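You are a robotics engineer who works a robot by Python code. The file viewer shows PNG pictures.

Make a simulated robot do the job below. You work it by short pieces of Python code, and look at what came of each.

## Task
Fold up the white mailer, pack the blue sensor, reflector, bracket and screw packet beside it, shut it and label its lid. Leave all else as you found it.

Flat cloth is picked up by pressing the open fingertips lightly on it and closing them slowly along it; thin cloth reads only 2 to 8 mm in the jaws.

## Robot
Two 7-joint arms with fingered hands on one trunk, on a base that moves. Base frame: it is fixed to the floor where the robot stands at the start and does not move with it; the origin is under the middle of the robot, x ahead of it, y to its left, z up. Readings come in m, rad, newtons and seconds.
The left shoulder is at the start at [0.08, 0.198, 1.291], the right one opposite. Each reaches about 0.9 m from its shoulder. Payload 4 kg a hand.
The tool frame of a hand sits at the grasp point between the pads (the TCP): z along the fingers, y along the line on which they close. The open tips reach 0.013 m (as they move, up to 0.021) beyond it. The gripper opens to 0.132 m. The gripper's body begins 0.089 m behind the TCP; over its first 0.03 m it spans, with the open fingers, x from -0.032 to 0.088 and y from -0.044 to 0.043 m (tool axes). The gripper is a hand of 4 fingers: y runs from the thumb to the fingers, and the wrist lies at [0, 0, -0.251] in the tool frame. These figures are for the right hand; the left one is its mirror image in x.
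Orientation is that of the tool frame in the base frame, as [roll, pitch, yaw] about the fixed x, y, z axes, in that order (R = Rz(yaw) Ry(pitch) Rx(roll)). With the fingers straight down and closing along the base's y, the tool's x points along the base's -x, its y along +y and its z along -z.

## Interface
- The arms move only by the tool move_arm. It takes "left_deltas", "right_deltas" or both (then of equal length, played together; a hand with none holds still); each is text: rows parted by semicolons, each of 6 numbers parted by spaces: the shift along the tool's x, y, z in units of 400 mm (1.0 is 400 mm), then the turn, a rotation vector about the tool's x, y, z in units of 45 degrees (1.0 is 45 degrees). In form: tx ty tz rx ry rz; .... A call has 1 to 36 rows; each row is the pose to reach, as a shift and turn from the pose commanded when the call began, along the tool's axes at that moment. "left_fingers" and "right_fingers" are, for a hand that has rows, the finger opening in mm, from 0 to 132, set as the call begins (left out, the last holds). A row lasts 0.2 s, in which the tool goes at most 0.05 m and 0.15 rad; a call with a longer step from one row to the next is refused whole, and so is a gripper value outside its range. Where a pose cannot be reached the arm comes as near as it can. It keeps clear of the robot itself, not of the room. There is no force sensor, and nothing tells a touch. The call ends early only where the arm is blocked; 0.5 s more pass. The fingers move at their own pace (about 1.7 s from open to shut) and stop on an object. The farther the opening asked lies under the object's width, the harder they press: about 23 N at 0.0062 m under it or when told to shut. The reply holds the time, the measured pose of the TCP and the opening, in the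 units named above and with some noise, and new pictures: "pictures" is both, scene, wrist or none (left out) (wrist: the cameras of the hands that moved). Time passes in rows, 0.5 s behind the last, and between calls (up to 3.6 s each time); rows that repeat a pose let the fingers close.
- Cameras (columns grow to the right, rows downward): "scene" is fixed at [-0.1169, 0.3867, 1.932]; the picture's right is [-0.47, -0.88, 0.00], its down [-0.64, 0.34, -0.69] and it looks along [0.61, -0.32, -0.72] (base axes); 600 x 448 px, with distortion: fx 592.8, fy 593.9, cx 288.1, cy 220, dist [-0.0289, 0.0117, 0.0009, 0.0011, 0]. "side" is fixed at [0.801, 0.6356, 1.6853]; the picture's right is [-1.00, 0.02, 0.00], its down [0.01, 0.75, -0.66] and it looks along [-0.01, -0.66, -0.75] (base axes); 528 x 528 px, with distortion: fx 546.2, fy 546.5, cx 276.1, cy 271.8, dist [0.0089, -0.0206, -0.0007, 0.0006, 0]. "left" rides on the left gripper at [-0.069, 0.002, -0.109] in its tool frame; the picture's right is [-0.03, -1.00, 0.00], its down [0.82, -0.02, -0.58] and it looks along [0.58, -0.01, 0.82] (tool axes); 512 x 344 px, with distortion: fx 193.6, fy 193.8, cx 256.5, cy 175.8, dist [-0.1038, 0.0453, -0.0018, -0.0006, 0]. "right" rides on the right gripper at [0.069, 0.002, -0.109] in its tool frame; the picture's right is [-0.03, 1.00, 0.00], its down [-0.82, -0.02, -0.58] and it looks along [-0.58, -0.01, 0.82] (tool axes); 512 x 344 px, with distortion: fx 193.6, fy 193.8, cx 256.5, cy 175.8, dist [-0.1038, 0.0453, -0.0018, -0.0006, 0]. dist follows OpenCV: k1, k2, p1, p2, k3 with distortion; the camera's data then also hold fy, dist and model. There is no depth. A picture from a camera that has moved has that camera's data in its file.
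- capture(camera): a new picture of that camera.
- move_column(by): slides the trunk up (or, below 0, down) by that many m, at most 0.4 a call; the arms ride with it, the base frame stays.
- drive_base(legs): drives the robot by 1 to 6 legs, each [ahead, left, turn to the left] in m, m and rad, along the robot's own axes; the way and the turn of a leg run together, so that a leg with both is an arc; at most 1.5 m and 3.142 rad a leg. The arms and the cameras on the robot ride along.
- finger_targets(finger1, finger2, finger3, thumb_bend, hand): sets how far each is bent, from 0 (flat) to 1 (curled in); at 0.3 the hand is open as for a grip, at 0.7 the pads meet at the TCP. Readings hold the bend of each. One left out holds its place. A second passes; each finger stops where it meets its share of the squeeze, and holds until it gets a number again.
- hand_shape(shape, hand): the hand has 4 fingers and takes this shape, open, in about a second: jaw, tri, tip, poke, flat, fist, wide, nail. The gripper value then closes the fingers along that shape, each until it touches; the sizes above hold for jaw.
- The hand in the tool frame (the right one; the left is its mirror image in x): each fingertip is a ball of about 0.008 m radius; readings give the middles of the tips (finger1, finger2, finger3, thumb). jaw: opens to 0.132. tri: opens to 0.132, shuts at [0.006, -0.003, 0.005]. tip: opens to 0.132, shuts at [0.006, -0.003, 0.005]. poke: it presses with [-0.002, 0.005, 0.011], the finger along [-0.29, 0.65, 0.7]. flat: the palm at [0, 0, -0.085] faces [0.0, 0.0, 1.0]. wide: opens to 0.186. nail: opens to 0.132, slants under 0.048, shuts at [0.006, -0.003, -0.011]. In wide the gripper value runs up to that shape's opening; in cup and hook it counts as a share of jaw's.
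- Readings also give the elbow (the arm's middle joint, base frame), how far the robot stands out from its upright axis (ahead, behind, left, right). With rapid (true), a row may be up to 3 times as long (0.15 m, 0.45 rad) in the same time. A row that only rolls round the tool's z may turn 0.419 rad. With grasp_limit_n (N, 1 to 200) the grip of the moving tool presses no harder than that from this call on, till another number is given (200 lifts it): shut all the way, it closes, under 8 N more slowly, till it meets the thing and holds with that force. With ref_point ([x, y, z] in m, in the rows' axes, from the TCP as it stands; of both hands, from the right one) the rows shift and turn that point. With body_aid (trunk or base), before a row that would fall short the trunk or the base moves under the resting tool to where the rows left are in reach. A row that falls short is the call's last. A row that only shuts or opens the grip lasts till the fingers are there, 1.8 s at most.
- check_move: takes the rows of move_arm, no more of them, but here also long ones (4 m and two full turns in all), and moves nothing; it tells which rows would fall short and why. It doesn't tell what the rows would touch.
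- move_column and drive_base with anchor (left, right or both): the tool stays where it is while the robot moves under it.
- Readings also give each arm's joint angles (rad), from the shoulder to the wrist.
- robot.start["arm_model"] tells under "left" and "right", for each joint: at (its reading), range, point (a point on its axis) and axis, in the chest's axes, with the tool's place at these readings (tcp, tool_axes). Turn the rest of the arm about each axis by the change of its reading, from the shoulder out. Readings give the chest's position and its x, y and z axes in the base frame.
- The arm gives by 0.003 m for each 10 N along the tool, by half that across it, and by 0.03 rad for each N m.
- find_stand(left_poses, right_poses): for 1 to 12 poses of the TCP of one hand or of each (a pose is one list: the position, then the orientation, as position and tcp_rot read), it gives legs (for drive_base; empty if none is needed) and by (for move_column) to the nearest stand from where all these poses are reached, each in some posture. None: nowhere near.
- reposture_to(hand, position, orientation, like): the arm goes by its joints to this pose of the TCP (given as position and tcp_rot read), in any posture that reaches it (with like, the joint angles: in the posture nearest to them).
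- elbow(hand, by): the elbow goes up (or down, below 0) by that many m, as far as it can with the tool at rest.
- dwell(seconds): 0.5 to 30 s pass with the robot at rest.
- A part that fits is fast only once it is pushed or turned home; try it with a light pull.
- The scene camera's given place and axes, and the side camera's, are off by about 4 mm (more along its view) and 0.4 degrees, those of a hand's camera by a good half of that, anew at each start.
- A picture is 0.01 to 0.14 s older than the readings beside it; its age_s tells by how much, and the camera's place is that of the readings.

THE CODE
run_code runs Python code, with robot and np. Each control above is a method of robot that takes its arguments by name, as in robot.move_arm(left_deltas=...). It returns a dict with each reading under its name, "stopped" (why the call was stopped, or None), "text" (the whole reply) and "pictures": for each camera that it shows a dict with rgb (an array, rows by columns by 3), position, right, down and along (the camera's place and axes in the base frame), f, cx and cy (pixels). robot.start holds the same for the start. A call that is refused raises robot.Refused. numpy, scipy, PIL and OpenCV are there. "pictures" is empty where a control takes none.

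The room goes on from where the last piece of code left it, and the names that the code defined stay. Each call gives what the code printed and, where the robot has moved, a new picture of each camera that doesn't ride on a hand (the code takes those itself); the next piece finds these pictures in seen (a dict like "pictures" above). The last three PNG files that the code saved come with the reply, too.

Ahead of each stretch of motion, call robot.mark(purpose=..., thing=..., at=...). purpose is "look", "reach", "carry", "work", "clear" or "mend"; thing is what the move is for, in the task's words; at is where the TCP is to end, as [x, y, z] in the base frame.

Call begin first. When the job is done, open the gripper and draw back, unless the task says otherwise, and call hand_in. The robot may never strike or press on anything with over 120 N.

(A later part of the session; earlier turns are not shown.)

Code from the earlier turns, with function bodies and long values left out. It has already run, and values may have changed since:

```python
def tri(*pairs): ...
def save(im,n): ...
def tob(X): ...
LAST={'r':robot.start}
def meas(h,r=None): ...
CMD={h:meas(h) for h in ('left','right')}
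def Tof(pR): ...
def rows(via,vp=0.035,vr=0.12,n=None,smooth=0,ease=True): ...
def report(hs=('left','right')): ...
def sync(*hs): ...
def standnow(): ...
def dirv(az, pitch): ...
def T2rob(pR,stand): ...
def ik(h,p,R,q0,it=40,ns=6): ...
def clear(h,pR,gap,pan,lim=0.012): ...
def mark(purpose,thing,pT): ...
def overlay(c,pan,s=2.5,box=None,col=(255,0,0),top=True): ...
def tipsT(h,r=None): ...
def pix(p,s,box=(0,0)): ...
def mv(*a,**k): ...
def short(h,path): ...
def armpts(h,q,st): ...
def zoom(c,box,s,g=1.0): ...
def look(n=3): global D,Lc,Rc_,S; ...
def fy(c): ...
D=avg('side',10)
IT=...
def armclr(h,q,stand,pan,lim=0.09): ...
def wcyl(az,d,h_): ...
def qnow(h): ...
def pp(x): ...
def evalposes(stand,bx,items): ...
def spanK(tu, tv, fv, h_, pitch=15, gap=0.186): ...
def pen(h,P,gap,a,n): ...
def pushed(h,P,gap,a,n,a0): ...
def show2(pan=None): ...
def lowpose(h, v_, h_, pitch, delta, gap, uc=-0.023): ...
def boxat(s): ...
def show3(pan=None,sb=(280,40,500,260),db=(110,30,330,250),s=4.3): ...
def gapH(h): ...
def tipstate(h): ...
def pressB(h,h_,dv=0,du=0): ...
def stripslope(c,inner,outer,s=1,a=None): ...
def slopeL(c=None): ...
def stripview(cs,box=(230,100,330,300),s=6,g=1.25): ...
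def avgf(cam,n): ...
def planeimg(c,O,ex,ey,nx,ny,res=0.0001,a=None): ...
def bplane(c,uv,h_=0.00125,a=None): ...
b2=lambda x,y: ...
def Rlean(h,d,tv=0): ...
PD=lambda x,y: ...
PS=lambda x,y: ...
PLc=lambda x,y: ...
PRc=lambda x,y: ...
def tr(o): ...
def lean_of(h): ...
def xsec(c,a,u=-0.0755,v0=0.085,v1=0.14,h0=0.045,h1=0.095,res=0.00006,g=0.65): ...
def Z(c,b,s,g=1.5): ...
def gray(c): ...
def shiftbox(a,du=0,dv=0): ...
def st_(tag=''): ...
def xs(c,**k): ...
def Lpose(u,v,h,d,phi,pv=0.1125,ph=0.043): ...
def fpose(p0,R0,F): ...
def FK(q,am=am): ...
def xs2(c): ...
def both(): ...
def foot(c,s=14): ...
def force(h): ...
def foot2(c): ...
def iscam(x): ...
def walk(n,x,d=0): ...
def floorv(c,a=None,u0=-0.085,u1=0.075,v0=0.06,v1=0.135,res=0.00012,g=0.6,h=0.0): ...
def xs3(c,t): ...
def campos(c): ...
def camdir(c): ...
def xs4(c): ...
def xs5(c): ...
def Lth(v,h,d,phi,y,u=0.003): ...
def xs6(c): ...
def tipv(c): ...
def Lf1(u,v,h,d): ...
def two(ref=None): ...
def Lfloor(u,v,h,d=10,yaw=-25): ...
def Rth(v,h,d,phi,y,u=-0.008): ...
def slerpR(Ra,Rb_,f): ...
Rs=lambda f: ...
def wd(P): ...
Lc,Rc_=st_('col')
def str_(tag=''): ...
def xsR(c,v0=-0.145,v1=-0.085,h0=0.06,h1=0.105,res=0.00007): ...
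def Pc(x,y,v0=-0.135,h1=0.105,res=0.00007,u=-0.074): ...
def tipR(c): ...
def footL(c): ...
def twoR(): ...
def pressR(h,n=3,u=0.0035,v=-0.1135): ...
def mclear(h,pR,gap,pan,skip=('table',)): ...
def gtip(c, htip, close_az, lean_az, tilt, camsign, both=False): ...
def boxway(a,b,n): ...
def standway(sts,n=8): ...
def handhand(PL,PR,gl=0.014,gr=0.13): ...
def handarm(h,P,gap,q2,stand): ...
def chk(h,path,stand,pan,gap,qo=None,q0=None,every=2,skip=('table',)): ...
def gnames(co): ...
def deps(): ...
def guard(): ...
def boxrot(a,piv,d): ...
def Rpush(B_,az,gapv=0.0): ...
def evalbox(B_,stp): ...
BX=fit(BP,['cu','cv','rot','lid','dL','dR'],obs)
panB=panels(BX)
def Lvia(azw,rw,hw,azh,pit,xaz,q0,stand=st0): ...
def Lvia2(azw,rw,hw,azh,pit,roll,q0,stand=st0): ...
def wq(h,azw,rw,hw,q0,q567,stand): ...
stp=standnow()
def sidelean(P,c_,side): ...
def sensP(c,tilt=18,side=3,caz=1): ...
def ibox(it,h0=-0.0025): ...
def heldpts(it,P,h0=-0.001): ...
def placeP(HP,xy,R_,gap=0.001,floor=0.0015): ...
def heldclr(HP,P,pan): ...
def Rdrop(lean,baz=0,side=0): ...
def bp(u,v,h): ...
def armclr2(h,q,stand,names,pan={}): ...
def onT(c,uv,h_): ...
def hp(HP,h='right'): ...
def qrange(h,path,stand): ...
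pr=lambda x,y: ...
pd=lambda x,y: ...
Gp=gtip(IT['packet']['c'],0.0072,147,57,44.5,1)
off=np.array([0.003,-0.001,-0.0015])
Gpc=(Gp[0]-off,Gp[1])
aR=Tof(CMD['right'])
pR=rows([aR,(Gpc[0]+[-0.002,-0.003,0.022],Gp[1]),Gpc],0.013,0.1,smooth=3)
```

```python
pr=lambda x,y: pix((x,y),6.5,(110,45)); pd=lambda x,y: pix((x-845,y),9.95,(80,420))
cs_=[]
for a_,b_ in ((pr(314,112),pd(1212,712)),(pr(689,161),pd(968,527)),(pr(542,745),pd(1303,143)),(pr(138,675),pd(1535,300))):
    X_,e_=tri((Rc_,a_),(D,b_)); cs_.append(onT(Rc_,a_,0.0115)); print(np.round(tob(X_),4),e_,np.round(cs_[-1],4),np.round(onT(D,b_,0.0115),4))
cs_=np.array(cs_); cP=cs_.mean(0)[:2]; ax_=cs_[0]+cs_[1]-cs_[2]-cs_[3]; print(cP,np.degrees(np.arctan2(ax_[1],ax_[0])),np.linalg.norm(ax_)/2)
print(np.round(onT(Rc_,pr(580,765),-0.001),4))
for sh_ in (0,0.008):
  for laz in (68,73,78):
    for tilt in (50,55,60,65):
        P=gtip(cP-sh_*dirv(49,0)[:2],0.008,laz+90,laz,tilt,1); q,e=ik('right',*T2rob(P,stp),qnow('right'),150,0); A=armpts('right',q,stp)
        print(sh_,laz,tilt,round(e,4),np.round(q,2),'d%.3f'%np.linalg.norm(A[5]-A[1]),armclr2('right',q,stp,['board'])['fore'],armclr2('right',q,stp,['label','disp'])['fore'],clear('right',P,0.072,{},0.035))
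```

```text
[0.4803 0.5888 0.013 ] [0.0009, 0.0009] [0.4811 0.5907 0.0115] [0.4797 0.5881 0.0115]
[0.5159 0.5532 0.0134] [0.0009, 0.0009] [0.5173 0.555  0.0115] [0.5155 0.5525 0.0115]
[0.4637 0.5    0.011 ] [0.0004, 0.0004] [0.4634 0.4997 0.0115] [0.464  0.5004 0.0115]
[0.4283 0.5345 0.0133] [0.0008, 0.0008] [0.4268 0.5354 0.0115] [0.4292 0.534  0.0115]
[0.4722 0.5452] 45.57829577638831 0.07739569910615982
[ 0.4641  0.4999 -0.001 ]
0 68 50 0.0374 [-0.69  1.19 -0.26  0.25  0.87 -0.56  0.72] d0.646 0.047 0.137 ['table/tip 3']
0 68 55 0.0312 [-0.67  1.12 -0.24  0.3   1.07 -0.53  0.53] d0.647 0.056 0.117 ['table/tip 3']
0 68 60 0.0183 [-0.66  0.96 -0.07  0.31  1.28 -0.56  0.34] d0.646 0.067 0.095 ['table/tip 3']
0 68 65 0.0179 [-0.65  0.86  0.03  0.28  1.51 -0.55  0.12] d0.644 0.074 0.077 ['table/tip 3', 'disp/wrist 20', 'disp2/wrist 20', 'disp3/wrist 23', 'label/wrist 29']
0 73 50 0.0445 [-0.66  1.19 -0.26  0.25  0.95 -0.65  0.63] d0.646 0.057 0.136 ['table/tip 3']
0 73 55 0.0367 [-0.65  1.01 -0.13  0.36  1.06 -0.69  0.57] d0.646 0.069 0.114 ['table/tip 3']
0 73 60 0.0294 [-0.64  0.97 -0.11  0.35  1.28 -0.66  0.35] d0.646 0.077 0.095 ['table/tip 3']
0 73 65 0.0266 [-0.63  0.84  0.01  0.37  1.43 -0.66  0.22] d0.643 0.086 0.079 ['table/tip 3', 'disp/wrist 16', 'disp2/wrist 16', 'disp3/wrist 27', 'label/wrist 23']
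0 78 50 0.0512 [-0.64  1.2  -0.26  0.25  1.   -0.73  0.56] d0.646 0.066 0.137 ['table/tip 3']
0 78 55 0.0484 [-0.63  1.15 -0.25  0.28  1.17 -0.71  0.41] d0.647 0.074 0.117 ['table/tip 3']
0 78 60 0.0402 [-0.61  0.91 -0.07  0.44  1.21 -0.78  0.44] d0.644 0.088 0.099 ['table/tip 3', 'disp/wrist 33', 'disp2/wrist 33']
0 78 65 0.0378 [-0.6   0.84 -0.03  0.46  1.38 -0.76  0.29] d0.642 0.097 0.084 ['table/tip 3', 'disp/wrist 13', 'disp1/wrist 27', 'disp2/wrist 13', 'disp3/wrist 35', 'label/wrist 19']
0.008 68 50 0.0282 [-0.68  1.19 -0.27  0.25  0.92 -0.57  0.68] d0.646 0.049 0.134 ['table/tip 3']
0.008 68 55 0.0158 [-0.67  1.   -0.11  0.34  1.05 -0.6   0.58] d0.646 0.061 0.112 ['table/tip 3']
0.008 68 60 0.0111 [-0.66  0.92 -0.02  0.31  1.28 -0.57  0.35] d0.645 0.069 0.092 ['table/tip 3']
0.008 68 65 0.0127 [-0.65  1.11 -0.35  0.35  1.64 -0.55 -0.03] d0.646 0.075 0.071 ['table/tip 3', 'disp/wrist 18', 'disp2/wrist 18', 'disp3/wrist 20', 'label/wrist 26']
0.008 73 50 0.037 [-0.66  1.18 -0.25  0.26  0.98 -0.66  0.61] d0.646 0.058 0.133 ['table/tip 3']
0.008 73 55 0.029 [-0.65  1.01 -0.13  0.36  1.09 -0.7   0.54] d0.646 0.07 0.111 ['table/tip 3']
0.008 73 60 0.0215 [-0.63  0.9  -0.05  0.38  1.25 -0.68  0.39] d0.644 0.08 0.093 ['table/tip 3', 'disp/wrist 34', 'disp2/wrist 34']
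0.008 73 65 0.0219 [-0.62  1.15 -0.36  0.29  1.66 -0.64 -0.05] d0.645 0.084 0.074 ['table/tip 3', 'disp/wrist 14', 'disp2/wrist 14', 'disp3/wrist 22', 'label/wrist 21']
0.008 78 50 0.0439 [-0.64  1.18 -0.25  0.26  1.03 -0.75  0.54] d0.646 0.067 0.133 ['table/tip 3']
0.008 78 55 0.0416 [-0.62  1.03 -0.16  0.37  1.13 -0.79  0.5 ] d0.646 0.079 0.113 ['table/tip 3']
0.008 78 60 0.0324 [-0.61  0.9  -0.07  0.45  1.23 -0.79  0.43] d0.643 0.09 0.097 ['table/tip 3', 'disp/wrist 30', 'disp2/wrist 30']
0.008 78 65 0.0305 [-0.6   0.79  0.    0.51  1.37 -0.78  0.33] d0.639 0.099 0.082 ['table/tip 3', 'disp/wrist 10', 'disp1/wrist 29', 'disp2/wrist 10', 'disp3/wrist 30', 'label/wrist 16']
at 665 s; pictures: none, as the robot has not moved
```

```python
stp=standnow(); print(np.round(stp,3)); cP=np.array([0.4735,0.5445]); IT['packet'].update(c=cP,ang=45.6,sz=(0.076,0.05,0.013))
for nm,st_ in (('down.07',(stp[0],stp[1],stp[2],stp[3]-0.07)),('down.12',(stp[0],stp[1],stp[2],stp[3]-0.12)),('fwd.04',(stp[0]+0.04,stp[1],stp[2],stp[3])),('fwd.04 left.04',(stp[0]+0.04,stp[1]+0.04,stp[2],stp[3])),('turn10',(stp[0]+0.01,stp[1],stp[2]+12,stp[3])),('fwd.04 down.08',(stp[0]+0.04,stp[1],stp[2],stp[3]-0.08))):
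    best=[]
    for laz in (62,66,70,74,78,82):
        for tilt in (48,52,56,60,64):
            P=gtip(cP-0.003*dirv(45.6,0)[:2],0.008,laz+90,laz,tilt,1); q,e=ik('right',*T2rob(P,st_),qnow('right'),100,0)
            if e>5e-4: continue
            A=armpts('right',q,st_); d_=np.linalg.norm(A[5]-A[1]); fo=armclr2('right',q,st_,['board'])['fore']; hc=mclear('right',P,0.072,{})[0]
            if fo>=0.078 and hc>0.015: best.append((laz,tilt,round(d_,3),fo,hc))
    print(nm,best)
```

```text
[-0.143  0.192 -0.044  1.326]
down.07 [(66, 64, np.float64(0.624), 0.083, 0.025), (70, 60, np.float64(0.632), 0.084, 0.038), (70, 64, np.float64(0.631), 0.091, 0.022), (74, 56, np.float64(0.642), 0.081, 0.05), (74, 60, np.float64(0.64), 0.089, 0.034), (74, 64, np.float64(0.639), 0.096, 0.019)]
down.12 [(62, 64, np.float64(0.598), 0.082, 0.03), (66, 60, np.float64(0.607), 0.083, 0.042), (66, 64, np.float64(0.604), 0.09, 0.025), (70, 56, np.float64(0.617), 0.083, 0.053), (70, 60, np.float64(0.614), 0.09, 0.038), (70, 64, np.float64(0.611), 0.097, 0.022), (74, 52, np.float64(0.63), 0.08, 0.065), (74, 56, np.float64(0.625), 0.089, 0.05), (74, 60, np.float64(0.622), 0.097, 0.034), (74, 64, np.float64(0.62), 0.104, 0.019), (78, 52, np.float64(0.638), 0.084, 0.062), (78, 56, np.float64(0.634), 0.093, 0.047), (78, 60, np.float64(0.631), 0.102, 0.031), (82, 52, np.float64(0.647), 0.086, 0.059), (82, 56, np.float64(0.644), 0.096, 0.044), (82, 60, np.float64(0.641), 0.105, 0.029)]
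fwd.04 [(66, 60, np.float64(0.63), 0.078, 0.042), (66, 64, np.float64(0.63), 0.085, 0.025), (70, 56, np.float64(0.636), 0.078, 0.053), (70, 60, np.float64(0.636), 0.085, 0.038), (70, 64, np.float64(0.637), 0.092, 0.022), (74, 56, np.float64(0.643), 0.083, 0.05), (74, 60, np.float64(0.643), 0.091, 0.034), (74, 64, np.float64(0.644), 0.097, 0.019)]
fwd.04 left.04 [(66, 64, np.float64(0.609), 0.078, 0.025), (70, 60, np.float64(0.615), 0.079, 0.038), (70, 64, np.float64(0.616), 0.086, 0.022), (74, 56, np.float64(0.622), 0.078, 0.05), (74, 60, np.float64(0.622), 0.085, 0.034), (74, 64, np.float64(0.624), 0.091, 0.019), (78, 56, np.float64(0.63), 0.083, 0.047), (78, 60, np.float64(0.631), 0.09, 0.031), (82, 52, np.float64(0.639), 0.078, 0.059), (82, 56, np.float64(0.639), 0.086, 0.044), (82, 60, np.float64(0.64), 0.093, 0.029)]
turn10 [(66, 60, np.float64(0.612), 0.078, 0.042), (66, 64, np.float64(0.613), 0.085, 0.025), (70, 56, np.float64(0.619), 0.078, 0.053), (70, 60, np.float64(0.619), 0.085, 0.038), (70, 64, np.float64(0.62), 0.092, 0.022), (74, 56, np.float64(0.626), 0.084, 0.05), (74, 60, np.float64(0.626), 0.092, 0.034), (74, 64, np.float64(0.627), 0.098, 0.019), (78, 52, np.float64(0.634), 0.081, 0.062), (78, 56, np.float64(0.633), 0.089, 0.047), (78, 60, np.float64(0.634), 0.097, 0.031), (82, 52, np.float64(0.643), 0.084, 0.059), (82, 56, np.float64(0.642), 0.092, 0.044), (82, 60, np.float64(0.643), 0.099, 0.029)]
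fwd.04 down.08 [(62, 60, np.float64(0.587), 0.081, 0.047), (62, 64, np.float64(0.586), 0.088, 0.03), (66, 56, np.float64(0.596), 0.083, 0.058), (66, 60, np.float64(0.593), 0.09, 0.042), (66, 64, np.float64(0.591), 0.096, 0.025), (70, 52, np.float64(0.606), 0.083, 0.069), (70, 56, np.float64(0.602), 0.09, 0.053), (70, 60, np.float64(0.599), 0.098, 0.038), (70, 64, np.float64(0.598), 0.104, 0.022), (74, 48, np.float64(0.618), 0.08, 0.074), (74, 52, np.float64(0.613), 0.088, 0.065), (74, 56, np.float64(0.609), 0.096, 0.05), (74, 60, np.float64(0.607), 0.104, 0.034), (74, 64, np.float64(0.606), 0.111, 0.019), (78, 48, np.float64(0.625), 0.085, 0.073), (78, 52, np.float64(0.62), 0.094, 0.062), (78, 56, np.float64(0.617), 0.102, 0.047), (78, 60, np.float64(0.615), 0.11, 0.031), (82, 48, np.float64(0.633), 0.088, 0.073), (82, 52, np.float64(0.629), 0.098, 0.059), (82, 56, np.float64(0.626), 0.107, 0.044), (82, 60, np.float64(0.625), 0.115, 0.029)]
at 665 s; pictures: none, as the robot has not moved
```

```python
stD=(stp[0],stp[1],stp[2],stp[3]-0.12)
PL=Tof(meas('left')); PLd=(PL[0]-[0,0,0.12],PL[1]); print(mclear('left',PLd,0.014,{}),armclr2('left',qnow('left'),stD,['board','table']))
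aR=Tof(CMD['right']); Gp=gtip(cP-0.002*dirv(45.6,0)[:2],0.0072,160,70,57,1); off=np.array([0.0035,-0.001,-0.001]); Gpc=(Gp[0]-off,Gp[1])
up1=(aR[0]+[-0.012,-0.002,0.034],slerpR(aR[1],Gp[1],0.45)); p1=rows([aR,(aR[0]+[-0.002,-0.002,0.015],aR[1]),up1],0.018,0.07,smooth=2)
q=chk('right',p1,stp,{},0.076,every=1); print(armclr2('right',q,stp,['board']))
q2,e=ik('right',*T2rob(up1,stD),q,100,6); print(np.round(q2,2),armclr2('right',q2,stD,['board']),armclr2('right',q2,stD,['table','label','disp']),armclr2('right',q2,stD,['F','oL','oR'],panB))
pre=(Gpc[0]+[0,0,0.03],Gp[1]); p2=rows([up1,pre,Gpc],0.025,0.08)
for P in p2: q2,e=ik('right',*T2rob(P,stD),q2); print(np.round(P[0],3),round(e,4),np.round(q2,2),armclr2('right',q2,stD,['board'])['fore'],mclear('right',P,0.076,{}))
```

```text
(0.064, 'board/wrist') {'upper': 0.119, 'elb': 0.106, 'fore': 0.106}
0 [0.494 0.468 0.032] e0.000 [-0.6, 0.7, 0.3, 0.5, 0.6, -0.9, 1.2] d0.62 (0.045, 'disp2/palm') {'board': 0.083} 
1 [0.49  0.467 0.045] e0.000 [-0.6, 0.6, 0.3, 0.6, 0.7, -0.9, 1.2] d0.62 (0.049, 'disp/palm') {} 
2 [0.486 0.467 0.052] e0.000 [-0.6, 0.6, 0.3, 0.6, 0.7, -1.0, 1.2] d0.61 (0.05, 'disp2/palm') {} 
3 [0.484 0.467 0.057] e0.000 [-0.6, 0.6, 0.3, 0.7, 0.8, -1.0, 1.1] d0.61 (0.05, 'disp2/palm') {} 
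4 [0.483 0.467 0.059] e0.000 [-0.6, 0.6, 0.3, 0.7, 0.8, -1.0, 1.1] d0.61 (0.05, 'disp2/palm') {} 
{'upper': 0.193, 'elb': 0.12, 'fore': 0.099}
[-0.58  0.53  0.53  0.83  0.81 -1.33  1.4 ] {'upper': 0.167, 'elb': 0.118, 'fore': 0.11} {'upper': 0.161, 'elb': 0.152, 'fore': 0.12} {'upper': 0.191, 'elb': 0.193, 'fore': 0.211}
[0.481 0.477 0.059] 0.0 [-0.59  0.55  0.49  0.83  0.82 -1.3   1.37] 0.107 (0.054, 'disp/palm')
[0.478 0.498 0.058] 0.0 [-0.61  0.6   0.44  0.8   0.83 -1.24  1.32] 0.1 (0.066, 'disp2/palm')
[0.475 0.519 0.057] 0.0 [-0.63  0.66  0.38  0.77  0.85 -1.18  1.25] 0.094 (0.069, 'disp2/wrist')
[0.472 0.54  0.056] 0.0 [-0.65  0.72  0.31  0.73  0.88 -1.11  1.17] 0.087 (0.073, 'disp2/wrist')
[0.471 0.549 0.045] 0.0 [-0.66  0.76  0.26  0.69  0.9  -1.05  1.1 ] 0.085 (0.066, 'disp/wrist')
[0.471 0.549 0.032] 0.0 [-0.66  0.77  0.23  0.68  0.9  -1.01  1.07] 0.086 (0.056, 'disp/wrist')
[0.471 0.549 0.026] 0.0 [-0.66  0.77  0.21  0.67  0.91 -1.    1.05] 0.087 (0.051, 'disp/wrist')
at 665 s; pictures: none, as the robot has not moved
```

```python
mark('mend','screw packet',Gp[0])
r=mv(R=p1,rf=76)
r=robot.move_column(by=-0.12,anchor='right'); LAST['r']=r; print(r['stopped'],r['clock']); sync('left','right'); stp=standnow(); print(np.round(stp,3)); report()
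aR=Tof(CMD['right']); pre=(Gp[0]+[0,0,0.028],Gp[1]); p2=rows([aR,pre],0.03,0.08); print(short('right',p2))
r=mv(R=p2); look(3); print(np.round(tipsT('right'),4))
save(np.hstack([overlay(Rc_,ibox(IT['packet'],-0.001),2.0),zoom(D,(50,370,200,505),5.1)[:688]]),'a.png')
```

```text
TEXT ["right joints allow a turn about the tool's z of: [2.094, -4.014]"]
rows 5 clock 666.8
right T [0.4845 0.4661 0.056 ] err mm [ 1.9 -0.7 -2.9] deg [ 0.  -0.1 -0. ] open 0.0772 q [-0.579, 0.536, 0.499, 0.471, 0.81, -0.911, 1.038]
None 669.3
[-0.142  0.191 -0.044  1.214]
left T [0.196  0.922  0.2794] err mm [0. 0. 0.] deg [0. 0. 0.] open 0.013 q [1.124, -0.086, 1.115, 1.485, 0.454, -1.531, -1.55]
right T [0.4856 0.4647 0.0565] err mm [0. 0. 0.] deg [0. 0. 0.] open 0.0772 q [-0.578, 0.468, 0.717, 0.627, 0.796, -1.234, 1.328]
every row is in reach
TEXT ["right joints allow a turn about the tool's z of: [2.094, -4.014]"]
rows 5 clock 670.7
right T [0.4744 0.55   0.0522] err mm [ 0.4  1.7 -0.8] deg [-0.2  0.1 -0.1] open 0.0772 q [-0.658, 0.737, 0.426, 0.485, 0.906, -0.986, 1.038]
[[0.5234 0.548  0.0647]
 [0.5152 0.5287 0.0339]
 [0.4292 0.5613 0.0347]
 [0.4363 0.5789 0.0655]]
at 671 s; pictures: scene, side, a.png
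```

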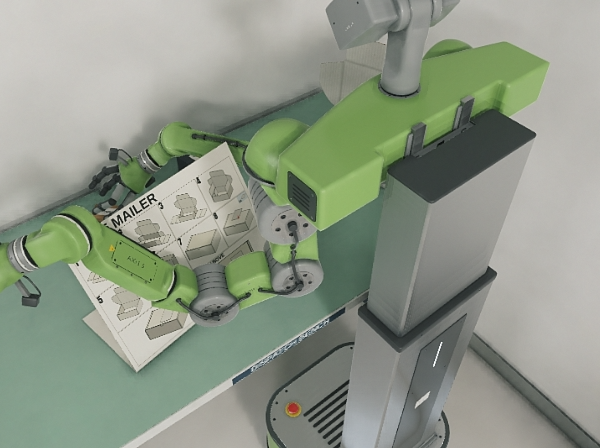

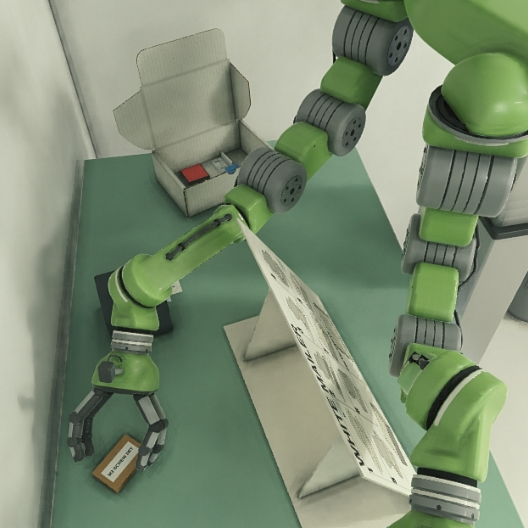

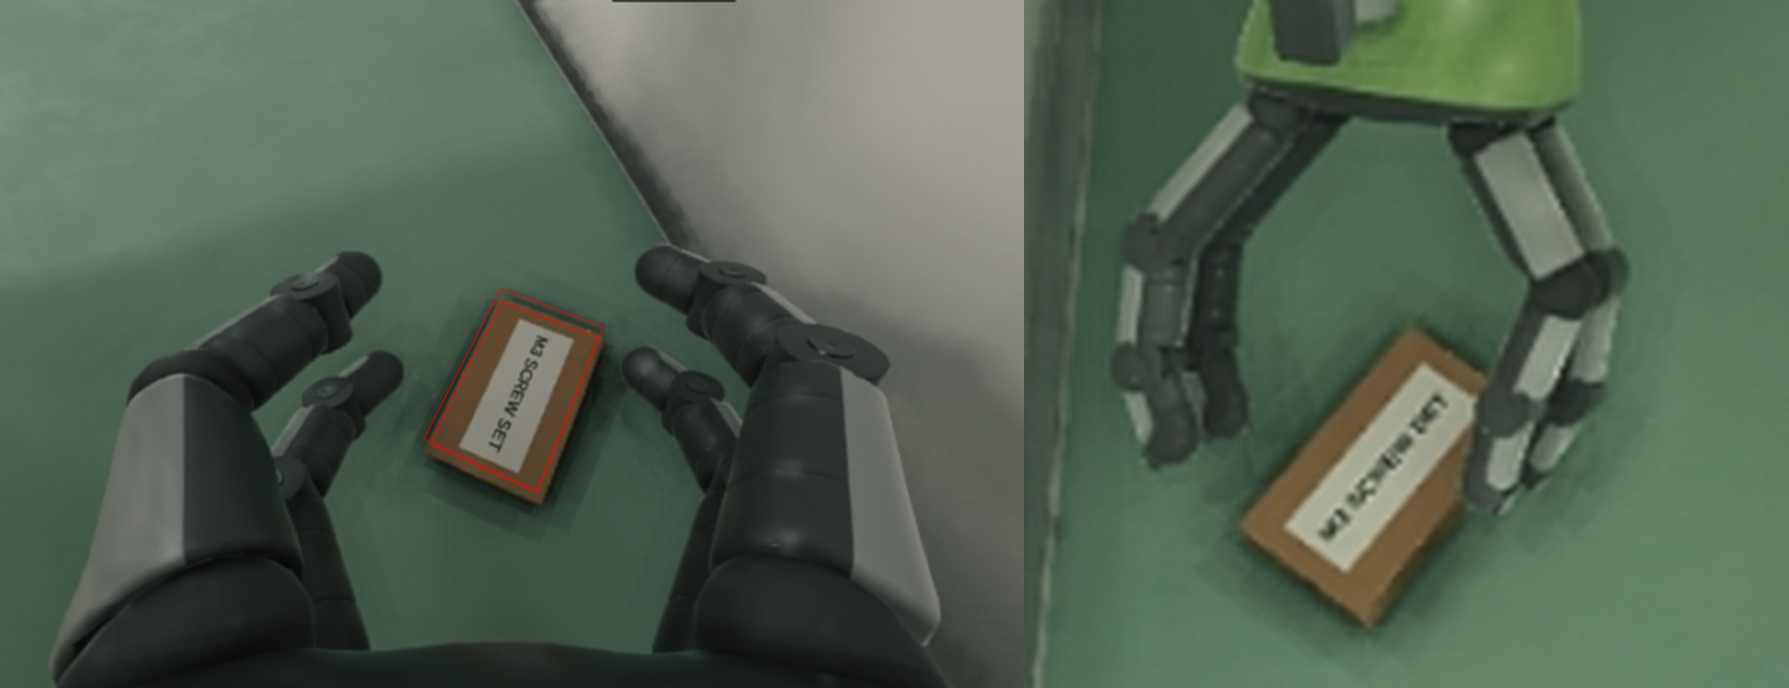

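```python
pr=lambda x,y: pix((x,y),2,(0,0))
cs_=np.array([onT(Rc_,pr(*p_),0.012) for p_ in ((502,303),(603,338),(540,504),(428,455))]); cP=cs_.mean(0)[:2]+0.0015*dirv(-20,0)[:2]; tp_=np.array(tipsT('right')); mid_=(tp_[1]+tp_[2])/2
print(np.round(cs_,4),cP,mid_,armclr2('right',qnow('right'),stp,['board'])); IT['packet']['c']=cP
aR=Tof(CMD['right']); dlt=np.array([cP[0]-mid_[0],cP[1]-mid_[1],0.0072-mid_[2]]); print(dlt); Gpc=(aR[0]+dlt,aR[1])
assert np.linalg.norm(dlt[:2])<0.009
mark('reach','screw packet',Gpc[0])
r=mv(R=rows([aR,(aR[0]+dlt*[1,1,0.4],aR[1]),Gpc],0.011,0.1,smooth=1)); look(2); print(np.round(tipsT('right'),4))
save(np.hstack([zoom(Rc_,(0,0,512,344),2.0),zoom(D,(50,370,200,505),5.1)[:688]]),'a.png')
```

```text
[[0.4801 0.5815 0.012 ]
 [0.5157 0.549  0.012 ]
 [0.4639 0.495  0.012 ]
 [0.429  0.528  0.012 ]] [0.4736 0.5378] [0.4722 0.545  0.0343] {'upper': 0.139, 'elb': 0.082, 'fore': 0.079}
[ 0.0014 -0.0072 -0.0271]
TEXT ["right joints allow a turn about the tool's z of: [2.269, -4.014]"]
rows 5 clock 672.0
right T [0.4748 0.541  0.0247] err mm [-0.7 -0.2 -1.2] deg [-0.2  0.1  0.1] open 0.0772 q [-0.644, 0.723, 0.386, 0.489, 0.934, -0.948, 0.969]
[[0.5238 0.5392 0.0371]
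 [0.5156 0.5198 0.0064]
 [0.4295 0.5522 0.0072]
 [0.4366 0.5698 0.0381]]
at 672 s; pictures: scene, side, a.png
```

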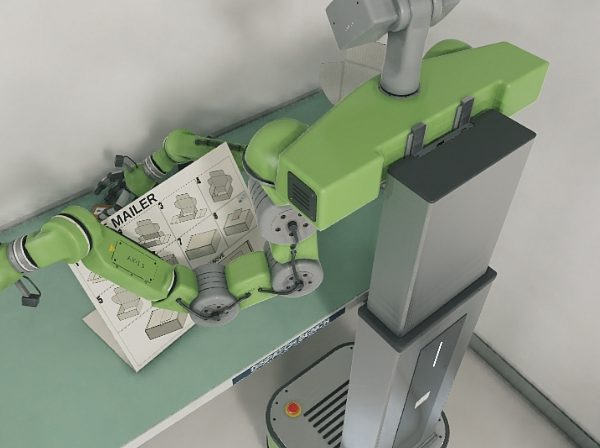

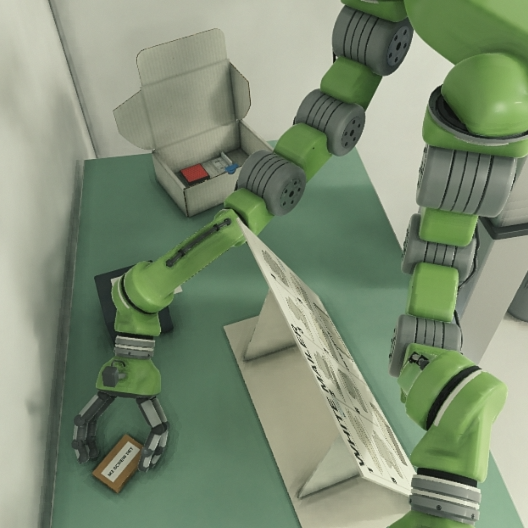

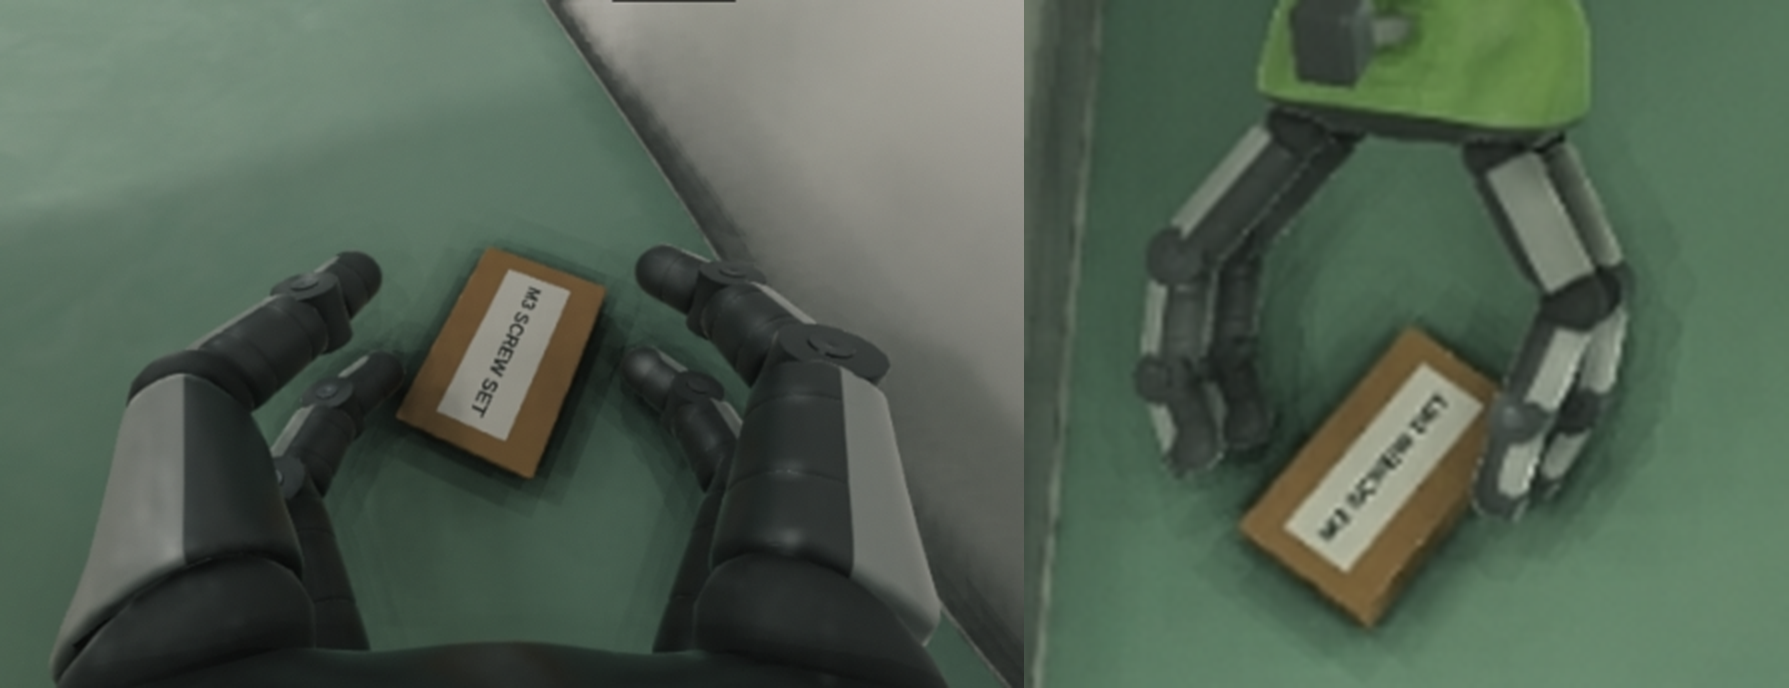

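```python
Gpc2=(Gpc[0]+dirv(160,0)*0.003+dirv(70,0)*0.001+[0,0,0.0008],Gpc[1])
r=mv(R=[Gpc2]*5,rf=41,grasp_limit_n=12); look(3); print(np.round(tipsT('right'),4),r['right_fingertips'])
save(np.hstack([zoom(Rc_,(0,0,512,344),2.0),zoom(D,(50,370,200,505),5.1)[:688]]),'a.png')
```

```text
TEXT ["right joints allow a turn about the tool's z of: [2.269, -4.014]"]
rows 5 clock 673.5
right T [0.4733 0.5438 0.0261] err mm [ 0.3  0.7 -0.6] deg [-0.2  0.1 -0. ] open 0.0429 q [-0.649, 0.719, 0.391, 0.49, 0.927, -0.946, 0.977]
[[0.5023 0.5476 0.039 ]
 [0.5026 0.5275 0.0076]
 [0.4399 0.5506 0.0068]
 [0.4529 0.5672 0.0399]] [[0.0182, 0.026, 0.0042], [-0.0184, 0.0332, 0.0057], [-0.0189, -0.0337, 0.0063], [0.0198, -0.0272, 0.005]]
at 673 s; pictures: scene, side, a.png
```

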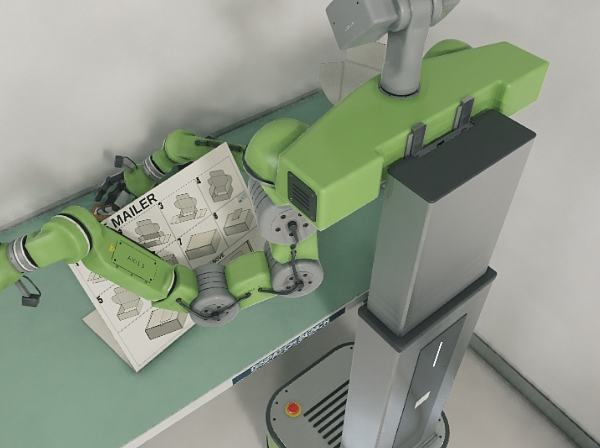

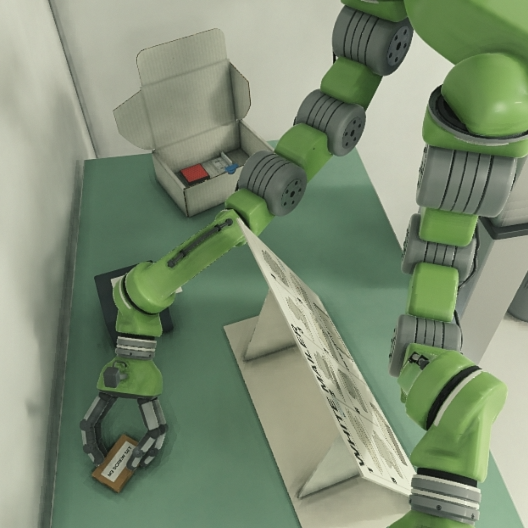

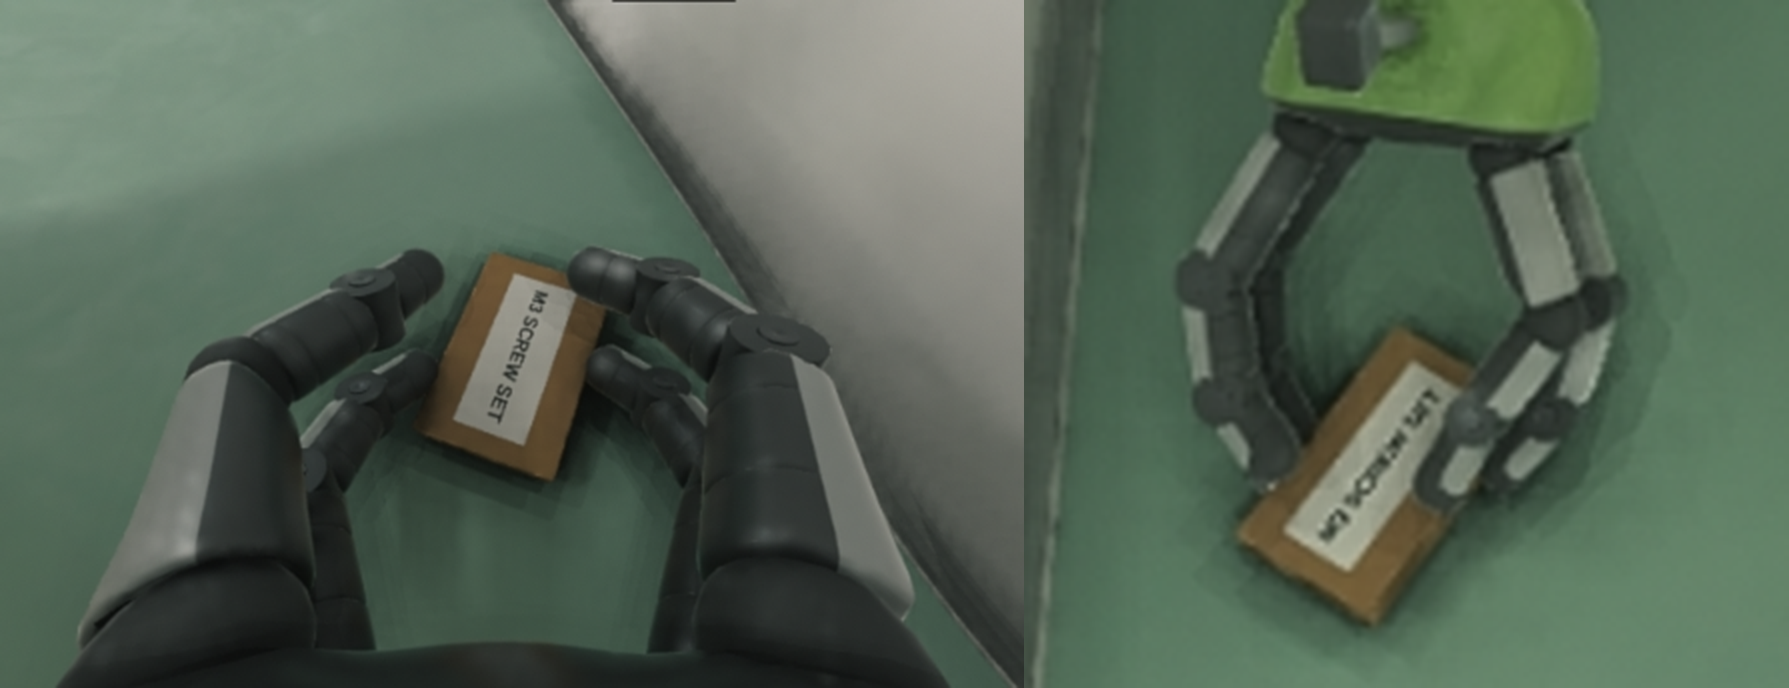

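```python
aR=Tof(CMD['right']); Pm=Tof(meas('right'))
cs_=np.array([onT(Rc_,pr(*p_),0.012) for p_ in ((491,252),(610,288),(554,480),(417,429))]); ax_=cs_[0]+cs_[1]-cs_[2]-cs_[3]
IT['packet'].update(c=cs_.mean(0)[:2]+0.0015*dirv(-20,0)[:2],ang=np.degrees(np.arctan2(ax_[1],ax_[0]))); print(IT['packet']); HPp=heldpts(IT['packet'],Pm)
pR=rows([aR,(aR[0]+[0,-0.003,0.014],aR[1]),(aR[0]+[0,-0.035,0.04],aR[1]),(aR[0]+[0,-0.075,0.05],aR[1])],0.02,0.1,smooth=3)
q=chk('right',pR,stp,panB,0.05,every=1); print([armclr2('right',q,(stp[0],stp[1],stp[2],stp[3]+z_),['board'])['fore'] for z_ in (0,0.03,0.06,0.09,0.13)])
mark('carry','screw packet',bp(-0.016,0.04,0.03))
r=mv(R=pR); look(3); print(r['right_fingertips'])
save(np.hstack([overlay(Rc_,hp(HPp),2.0),overlay(D,hp(HPp),5.1,(30,330,180,465))[:688]]),'a.png')
```

```text
{'c': array([0.4755, 0.5388]), 'ang': np.float64(50.543022133097), 'sz': (0.076, 0.05, 0.013)}
0 [0.473 0.541 0.035] e0.000 [-0.6, 0.7, 0.4, 0.6, 0.9, -1.0, 1.0] d0.61 (0.053, 'disp/wrist') {} 
1 [0.473 0.53  0.049] e0.000 [-0.6, 0.7, 0.4, 0.6, 0.9, -1.1, 1.1] d0.60 (0.058, 'disp2/wrist') {} 
2 [0.473 0.516 0.06 ] e0.000 [-0.6, 0.6, 0.4, 0.7, 0.9, -1.1, 1.1] d0.59 (0.06, 'disp/wrist') {} 
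3 [0.473 0.501 0.068] e0.000 [-0.6, 0.6, 0.5, 0.8, 1.0, -1.2, 1.2] d0.58 (0.062, 'disp/wrist') {} 
4 [0.473 0.484 0.073] e0.000 [-0.6, 0.5, 0.5, 0.8, 1.0, -1.3, 1.2] d0.57 (0.053, 'disp/palm') {} 
5 [0.473 0.473 0.075] e0.000 [-0.5, 0.5, 0.5, 0.9, 1.0, -1.3, 1.2] d0.56 (0.048, 'disp/palm') {} 
6 [0.473 0.468 0.077] e0.000 [-0.5, 0.5, 0.5, 0.9, 1.0, -1.3, 1.2] d0.56 (0.046, 'disp/palm') {} 
[0.129, 0.121, 0.113, 0.11, 0.118]
TEXT ["right joints allow a turn about the tool's z of: [2.094, -4.189]"]
rows 7 clock 675.4
right T [0.4736 0.47   0.0758] err mm [ 0.7  1.8 -0.9] deg [-0.2  0.1 -0. ] open 0.0428 q [-0.539, 0.421, 0.724, 0.686, 0.997, -1.246, 1.141]
[[0.0181, 0.0274, 0.0055], [-0.0186, 0.0319, 0.0059], [-0.0183, -0.0321, 0.0064], [0.019, -0.0278, 0.0055]]
at 675 s; pictures: scene, side, a.png
```

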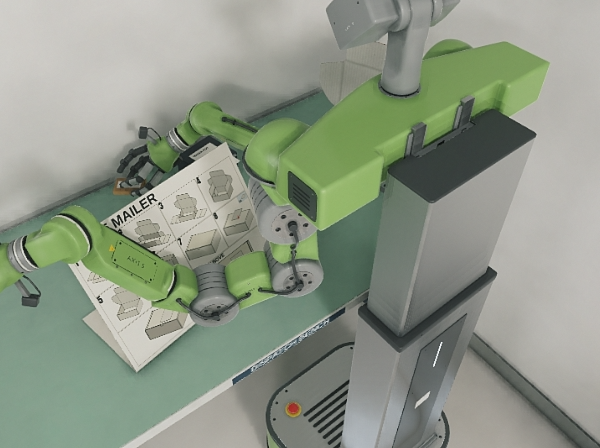

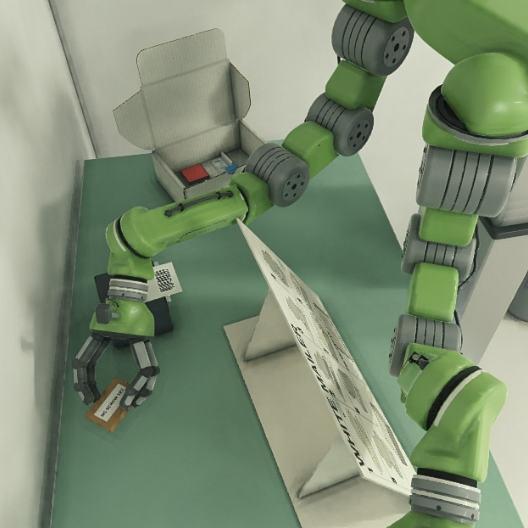

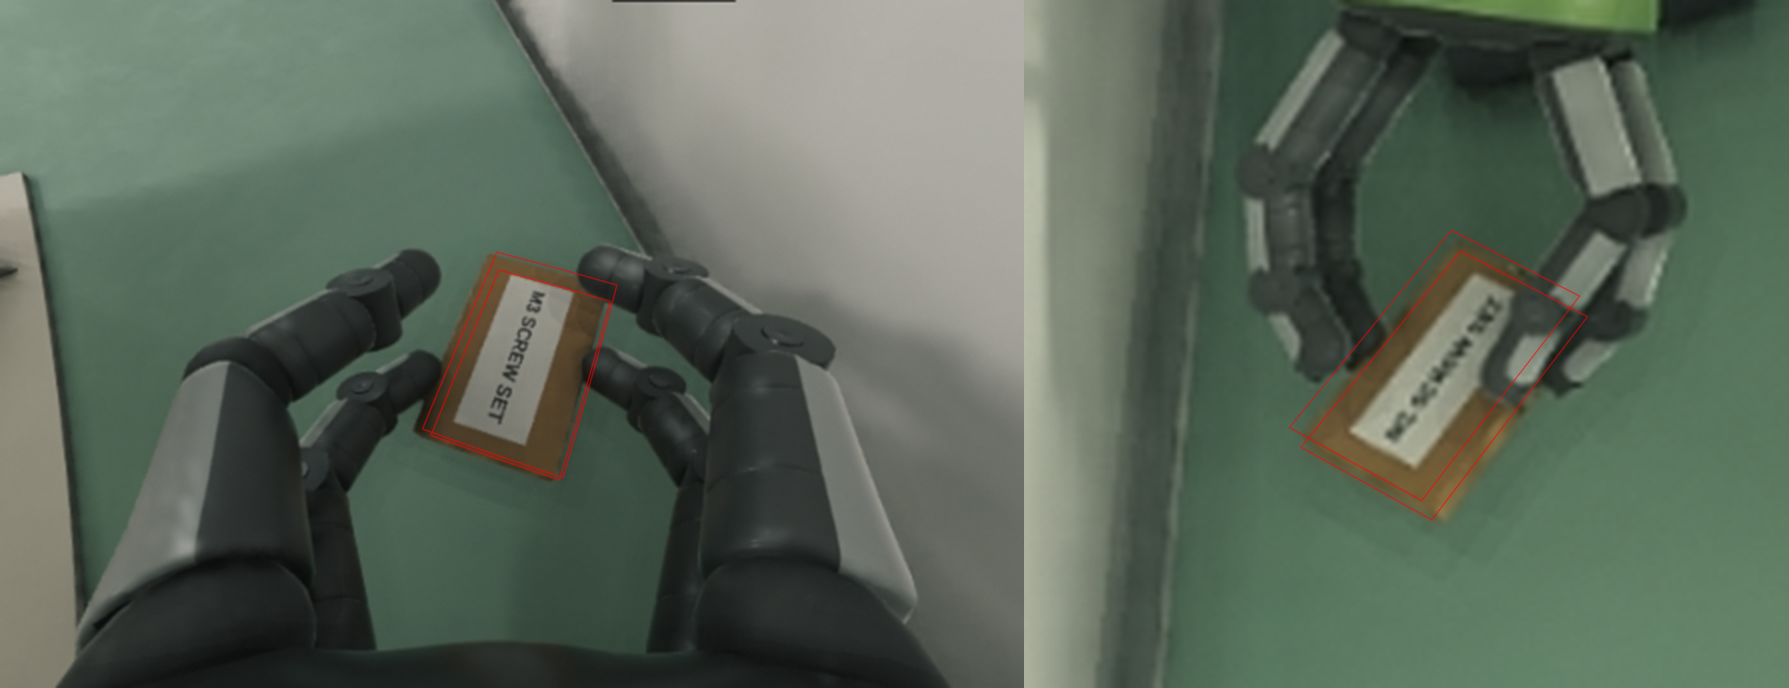

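```python
r=robot.move_column(by=0.135); LAST['r']=r; print(r['stopped'],r['clock']); sync('left','right'); stp=standnow(); print(np.round(stp,3)); report(); look(3)
save(np.hstack([overlay(Rc_,hp(HPp),2.0),overlay(D,hp(HPp),4,(0,280,190,452))[:688]]),'a.png')
def ipanels():
    out={}
    for nm,(u0,u1,v0,v1,h_) in dict(sensor=(-0.05,0.003,-0.06,-0.024,0.021),refl=(0.010,0.069,0.010,0.069,0.012),brfoot=(0.014,0.065,-0.047,-0.012,0.004),brup=(0.014,0.065,-0.048,-0.045,0.019)).items():
        out[nm]=np.array([bp(u0,v0,h_),bp(u1,v0,h_),bp(u1,v1,h_),bp(u0,v1,h_)])
    return out
panI={**panB,**ipanels()}
for baz in (-71,-80):
  for lean in (10,20,28):
    for xy in ((-0.016,0.04),(-0.018,0.03)):
        c_=bp(*xy,0); az=BX['rot']+baz; P=gtip(c_[:2],0.022,az+90,az,lean,1); q,e=ik('right',*T2rob(P,stp),np.array([0.2,-0.2,1.1,1.1,0.9,-2.5,-1.4]),100,6)
        print(baz,lean,xy,clear('right',P,0.054,panI,0.012),round(e,4),np.round(q,2),armclr('right',q,stp,panB,0.1))
```

```text
None 677.7
[-0.142  0.19  -0.044  1.346]
left T [0.1953 0.9226 0.4132] err mm [0. 0. 0.] deg [0. 0. 0.] open 0.013 q [1.124, -0.089, 1.129, 1.475, 0.454, -1.531, -1.55]
right T [0.4734 0.4684 0.2103] err mm [0. 0. 0.] deg [0. 0. 0.] open 0.0423 q [-0.539, 0.426, 0.721, 0.689, 0.997, -1.253, 1.147]
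-71 10 (-0.016, 0.04) ['F/fing 6', 'sensor/tip 11', 'refl/tip 1'] 0.0 [ 0.15 -0.48  1.12  1.2   0.87 -2.54 -1.46] {}
-71 10 (-0.018, 0.03) ['F/fing 4', 'sensor/tip 2', 'refl/tip 1'] 0.0 [ 0.16 -0.52  1.13  1.23  0.88 -2.54 -1.47] {}
-71 20 (-0.016, 0.04) ['F/fing 3', 'refl/tip 1'] 0.0 [ 0.07 -0.42  1.24  0.92  0.82 -2.62 -1.34] {}
-71 20 (-0.018, 0.03) ['F/fing 1', 'sensor/tip 8', 'refl/tip 1'] 0.0 [ 0.07 -0.47  1.26  0.95  0.82 -2.62 -1.35] {}
-71 28 (-0.016, 0.04) ['F/fing 1', 'refl/tip 1'] 0.0 [ 0.01 -0.34  1.32  0.66  0.76 -2.65 -1.27] {}
-71 28 (-0.018, 0.03) ['F/fing -1', 'refl/tip 1'] 0.0 [ 0.02 -0.39  1.35  0.69  0.76 -2.65 -1.27] {}
-80 10 (-0.016, 0.04) ['F/fing 6', 'refl/tip 1'] 0.0 [ 0.16 -0.49  1.16  1.15  0.9  -2.55 -1.3 ] {}
-80 10 (-0.018, 0.03) ['F/fing 4', 'sensor/tip 6', 'refl/tip 1'] 0.0 [ 0.17 -0.53  1.17  1.18  0.9  -2.55 -1.31] {}
-80 20 (-0.016, 0.04) ['F/fing 4', 'refl/tip 1'] 0.0 [ 0.09 -0.41  1.3   0.82  0.86 -2.63 -1.19] {}
-80 20 (-0.018, 0.03) ['F/fing 2', 'sensor/tip 11', 'refl/tip 1'] 0.0 [ 0.1  -0.46  1.32  0.86  0.86 -2.63 -1.19] {}
-80 28 (-0.016, 0.04) ['F/fing 3', 'refl/tip 1'] 0.0 [ 0.04 -0.3   1.37  0.53  0.82 -2.66 -1.12] {}
-80 28 (-0.018, 0.03) ['F/fing 1', 'refl/tip 1'] 0.0 [ 0.05 -0.36  1.39  0.56  0.82 -2.67 -1.12] {}
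at 678 s; pictures: scene, side, a.png
```

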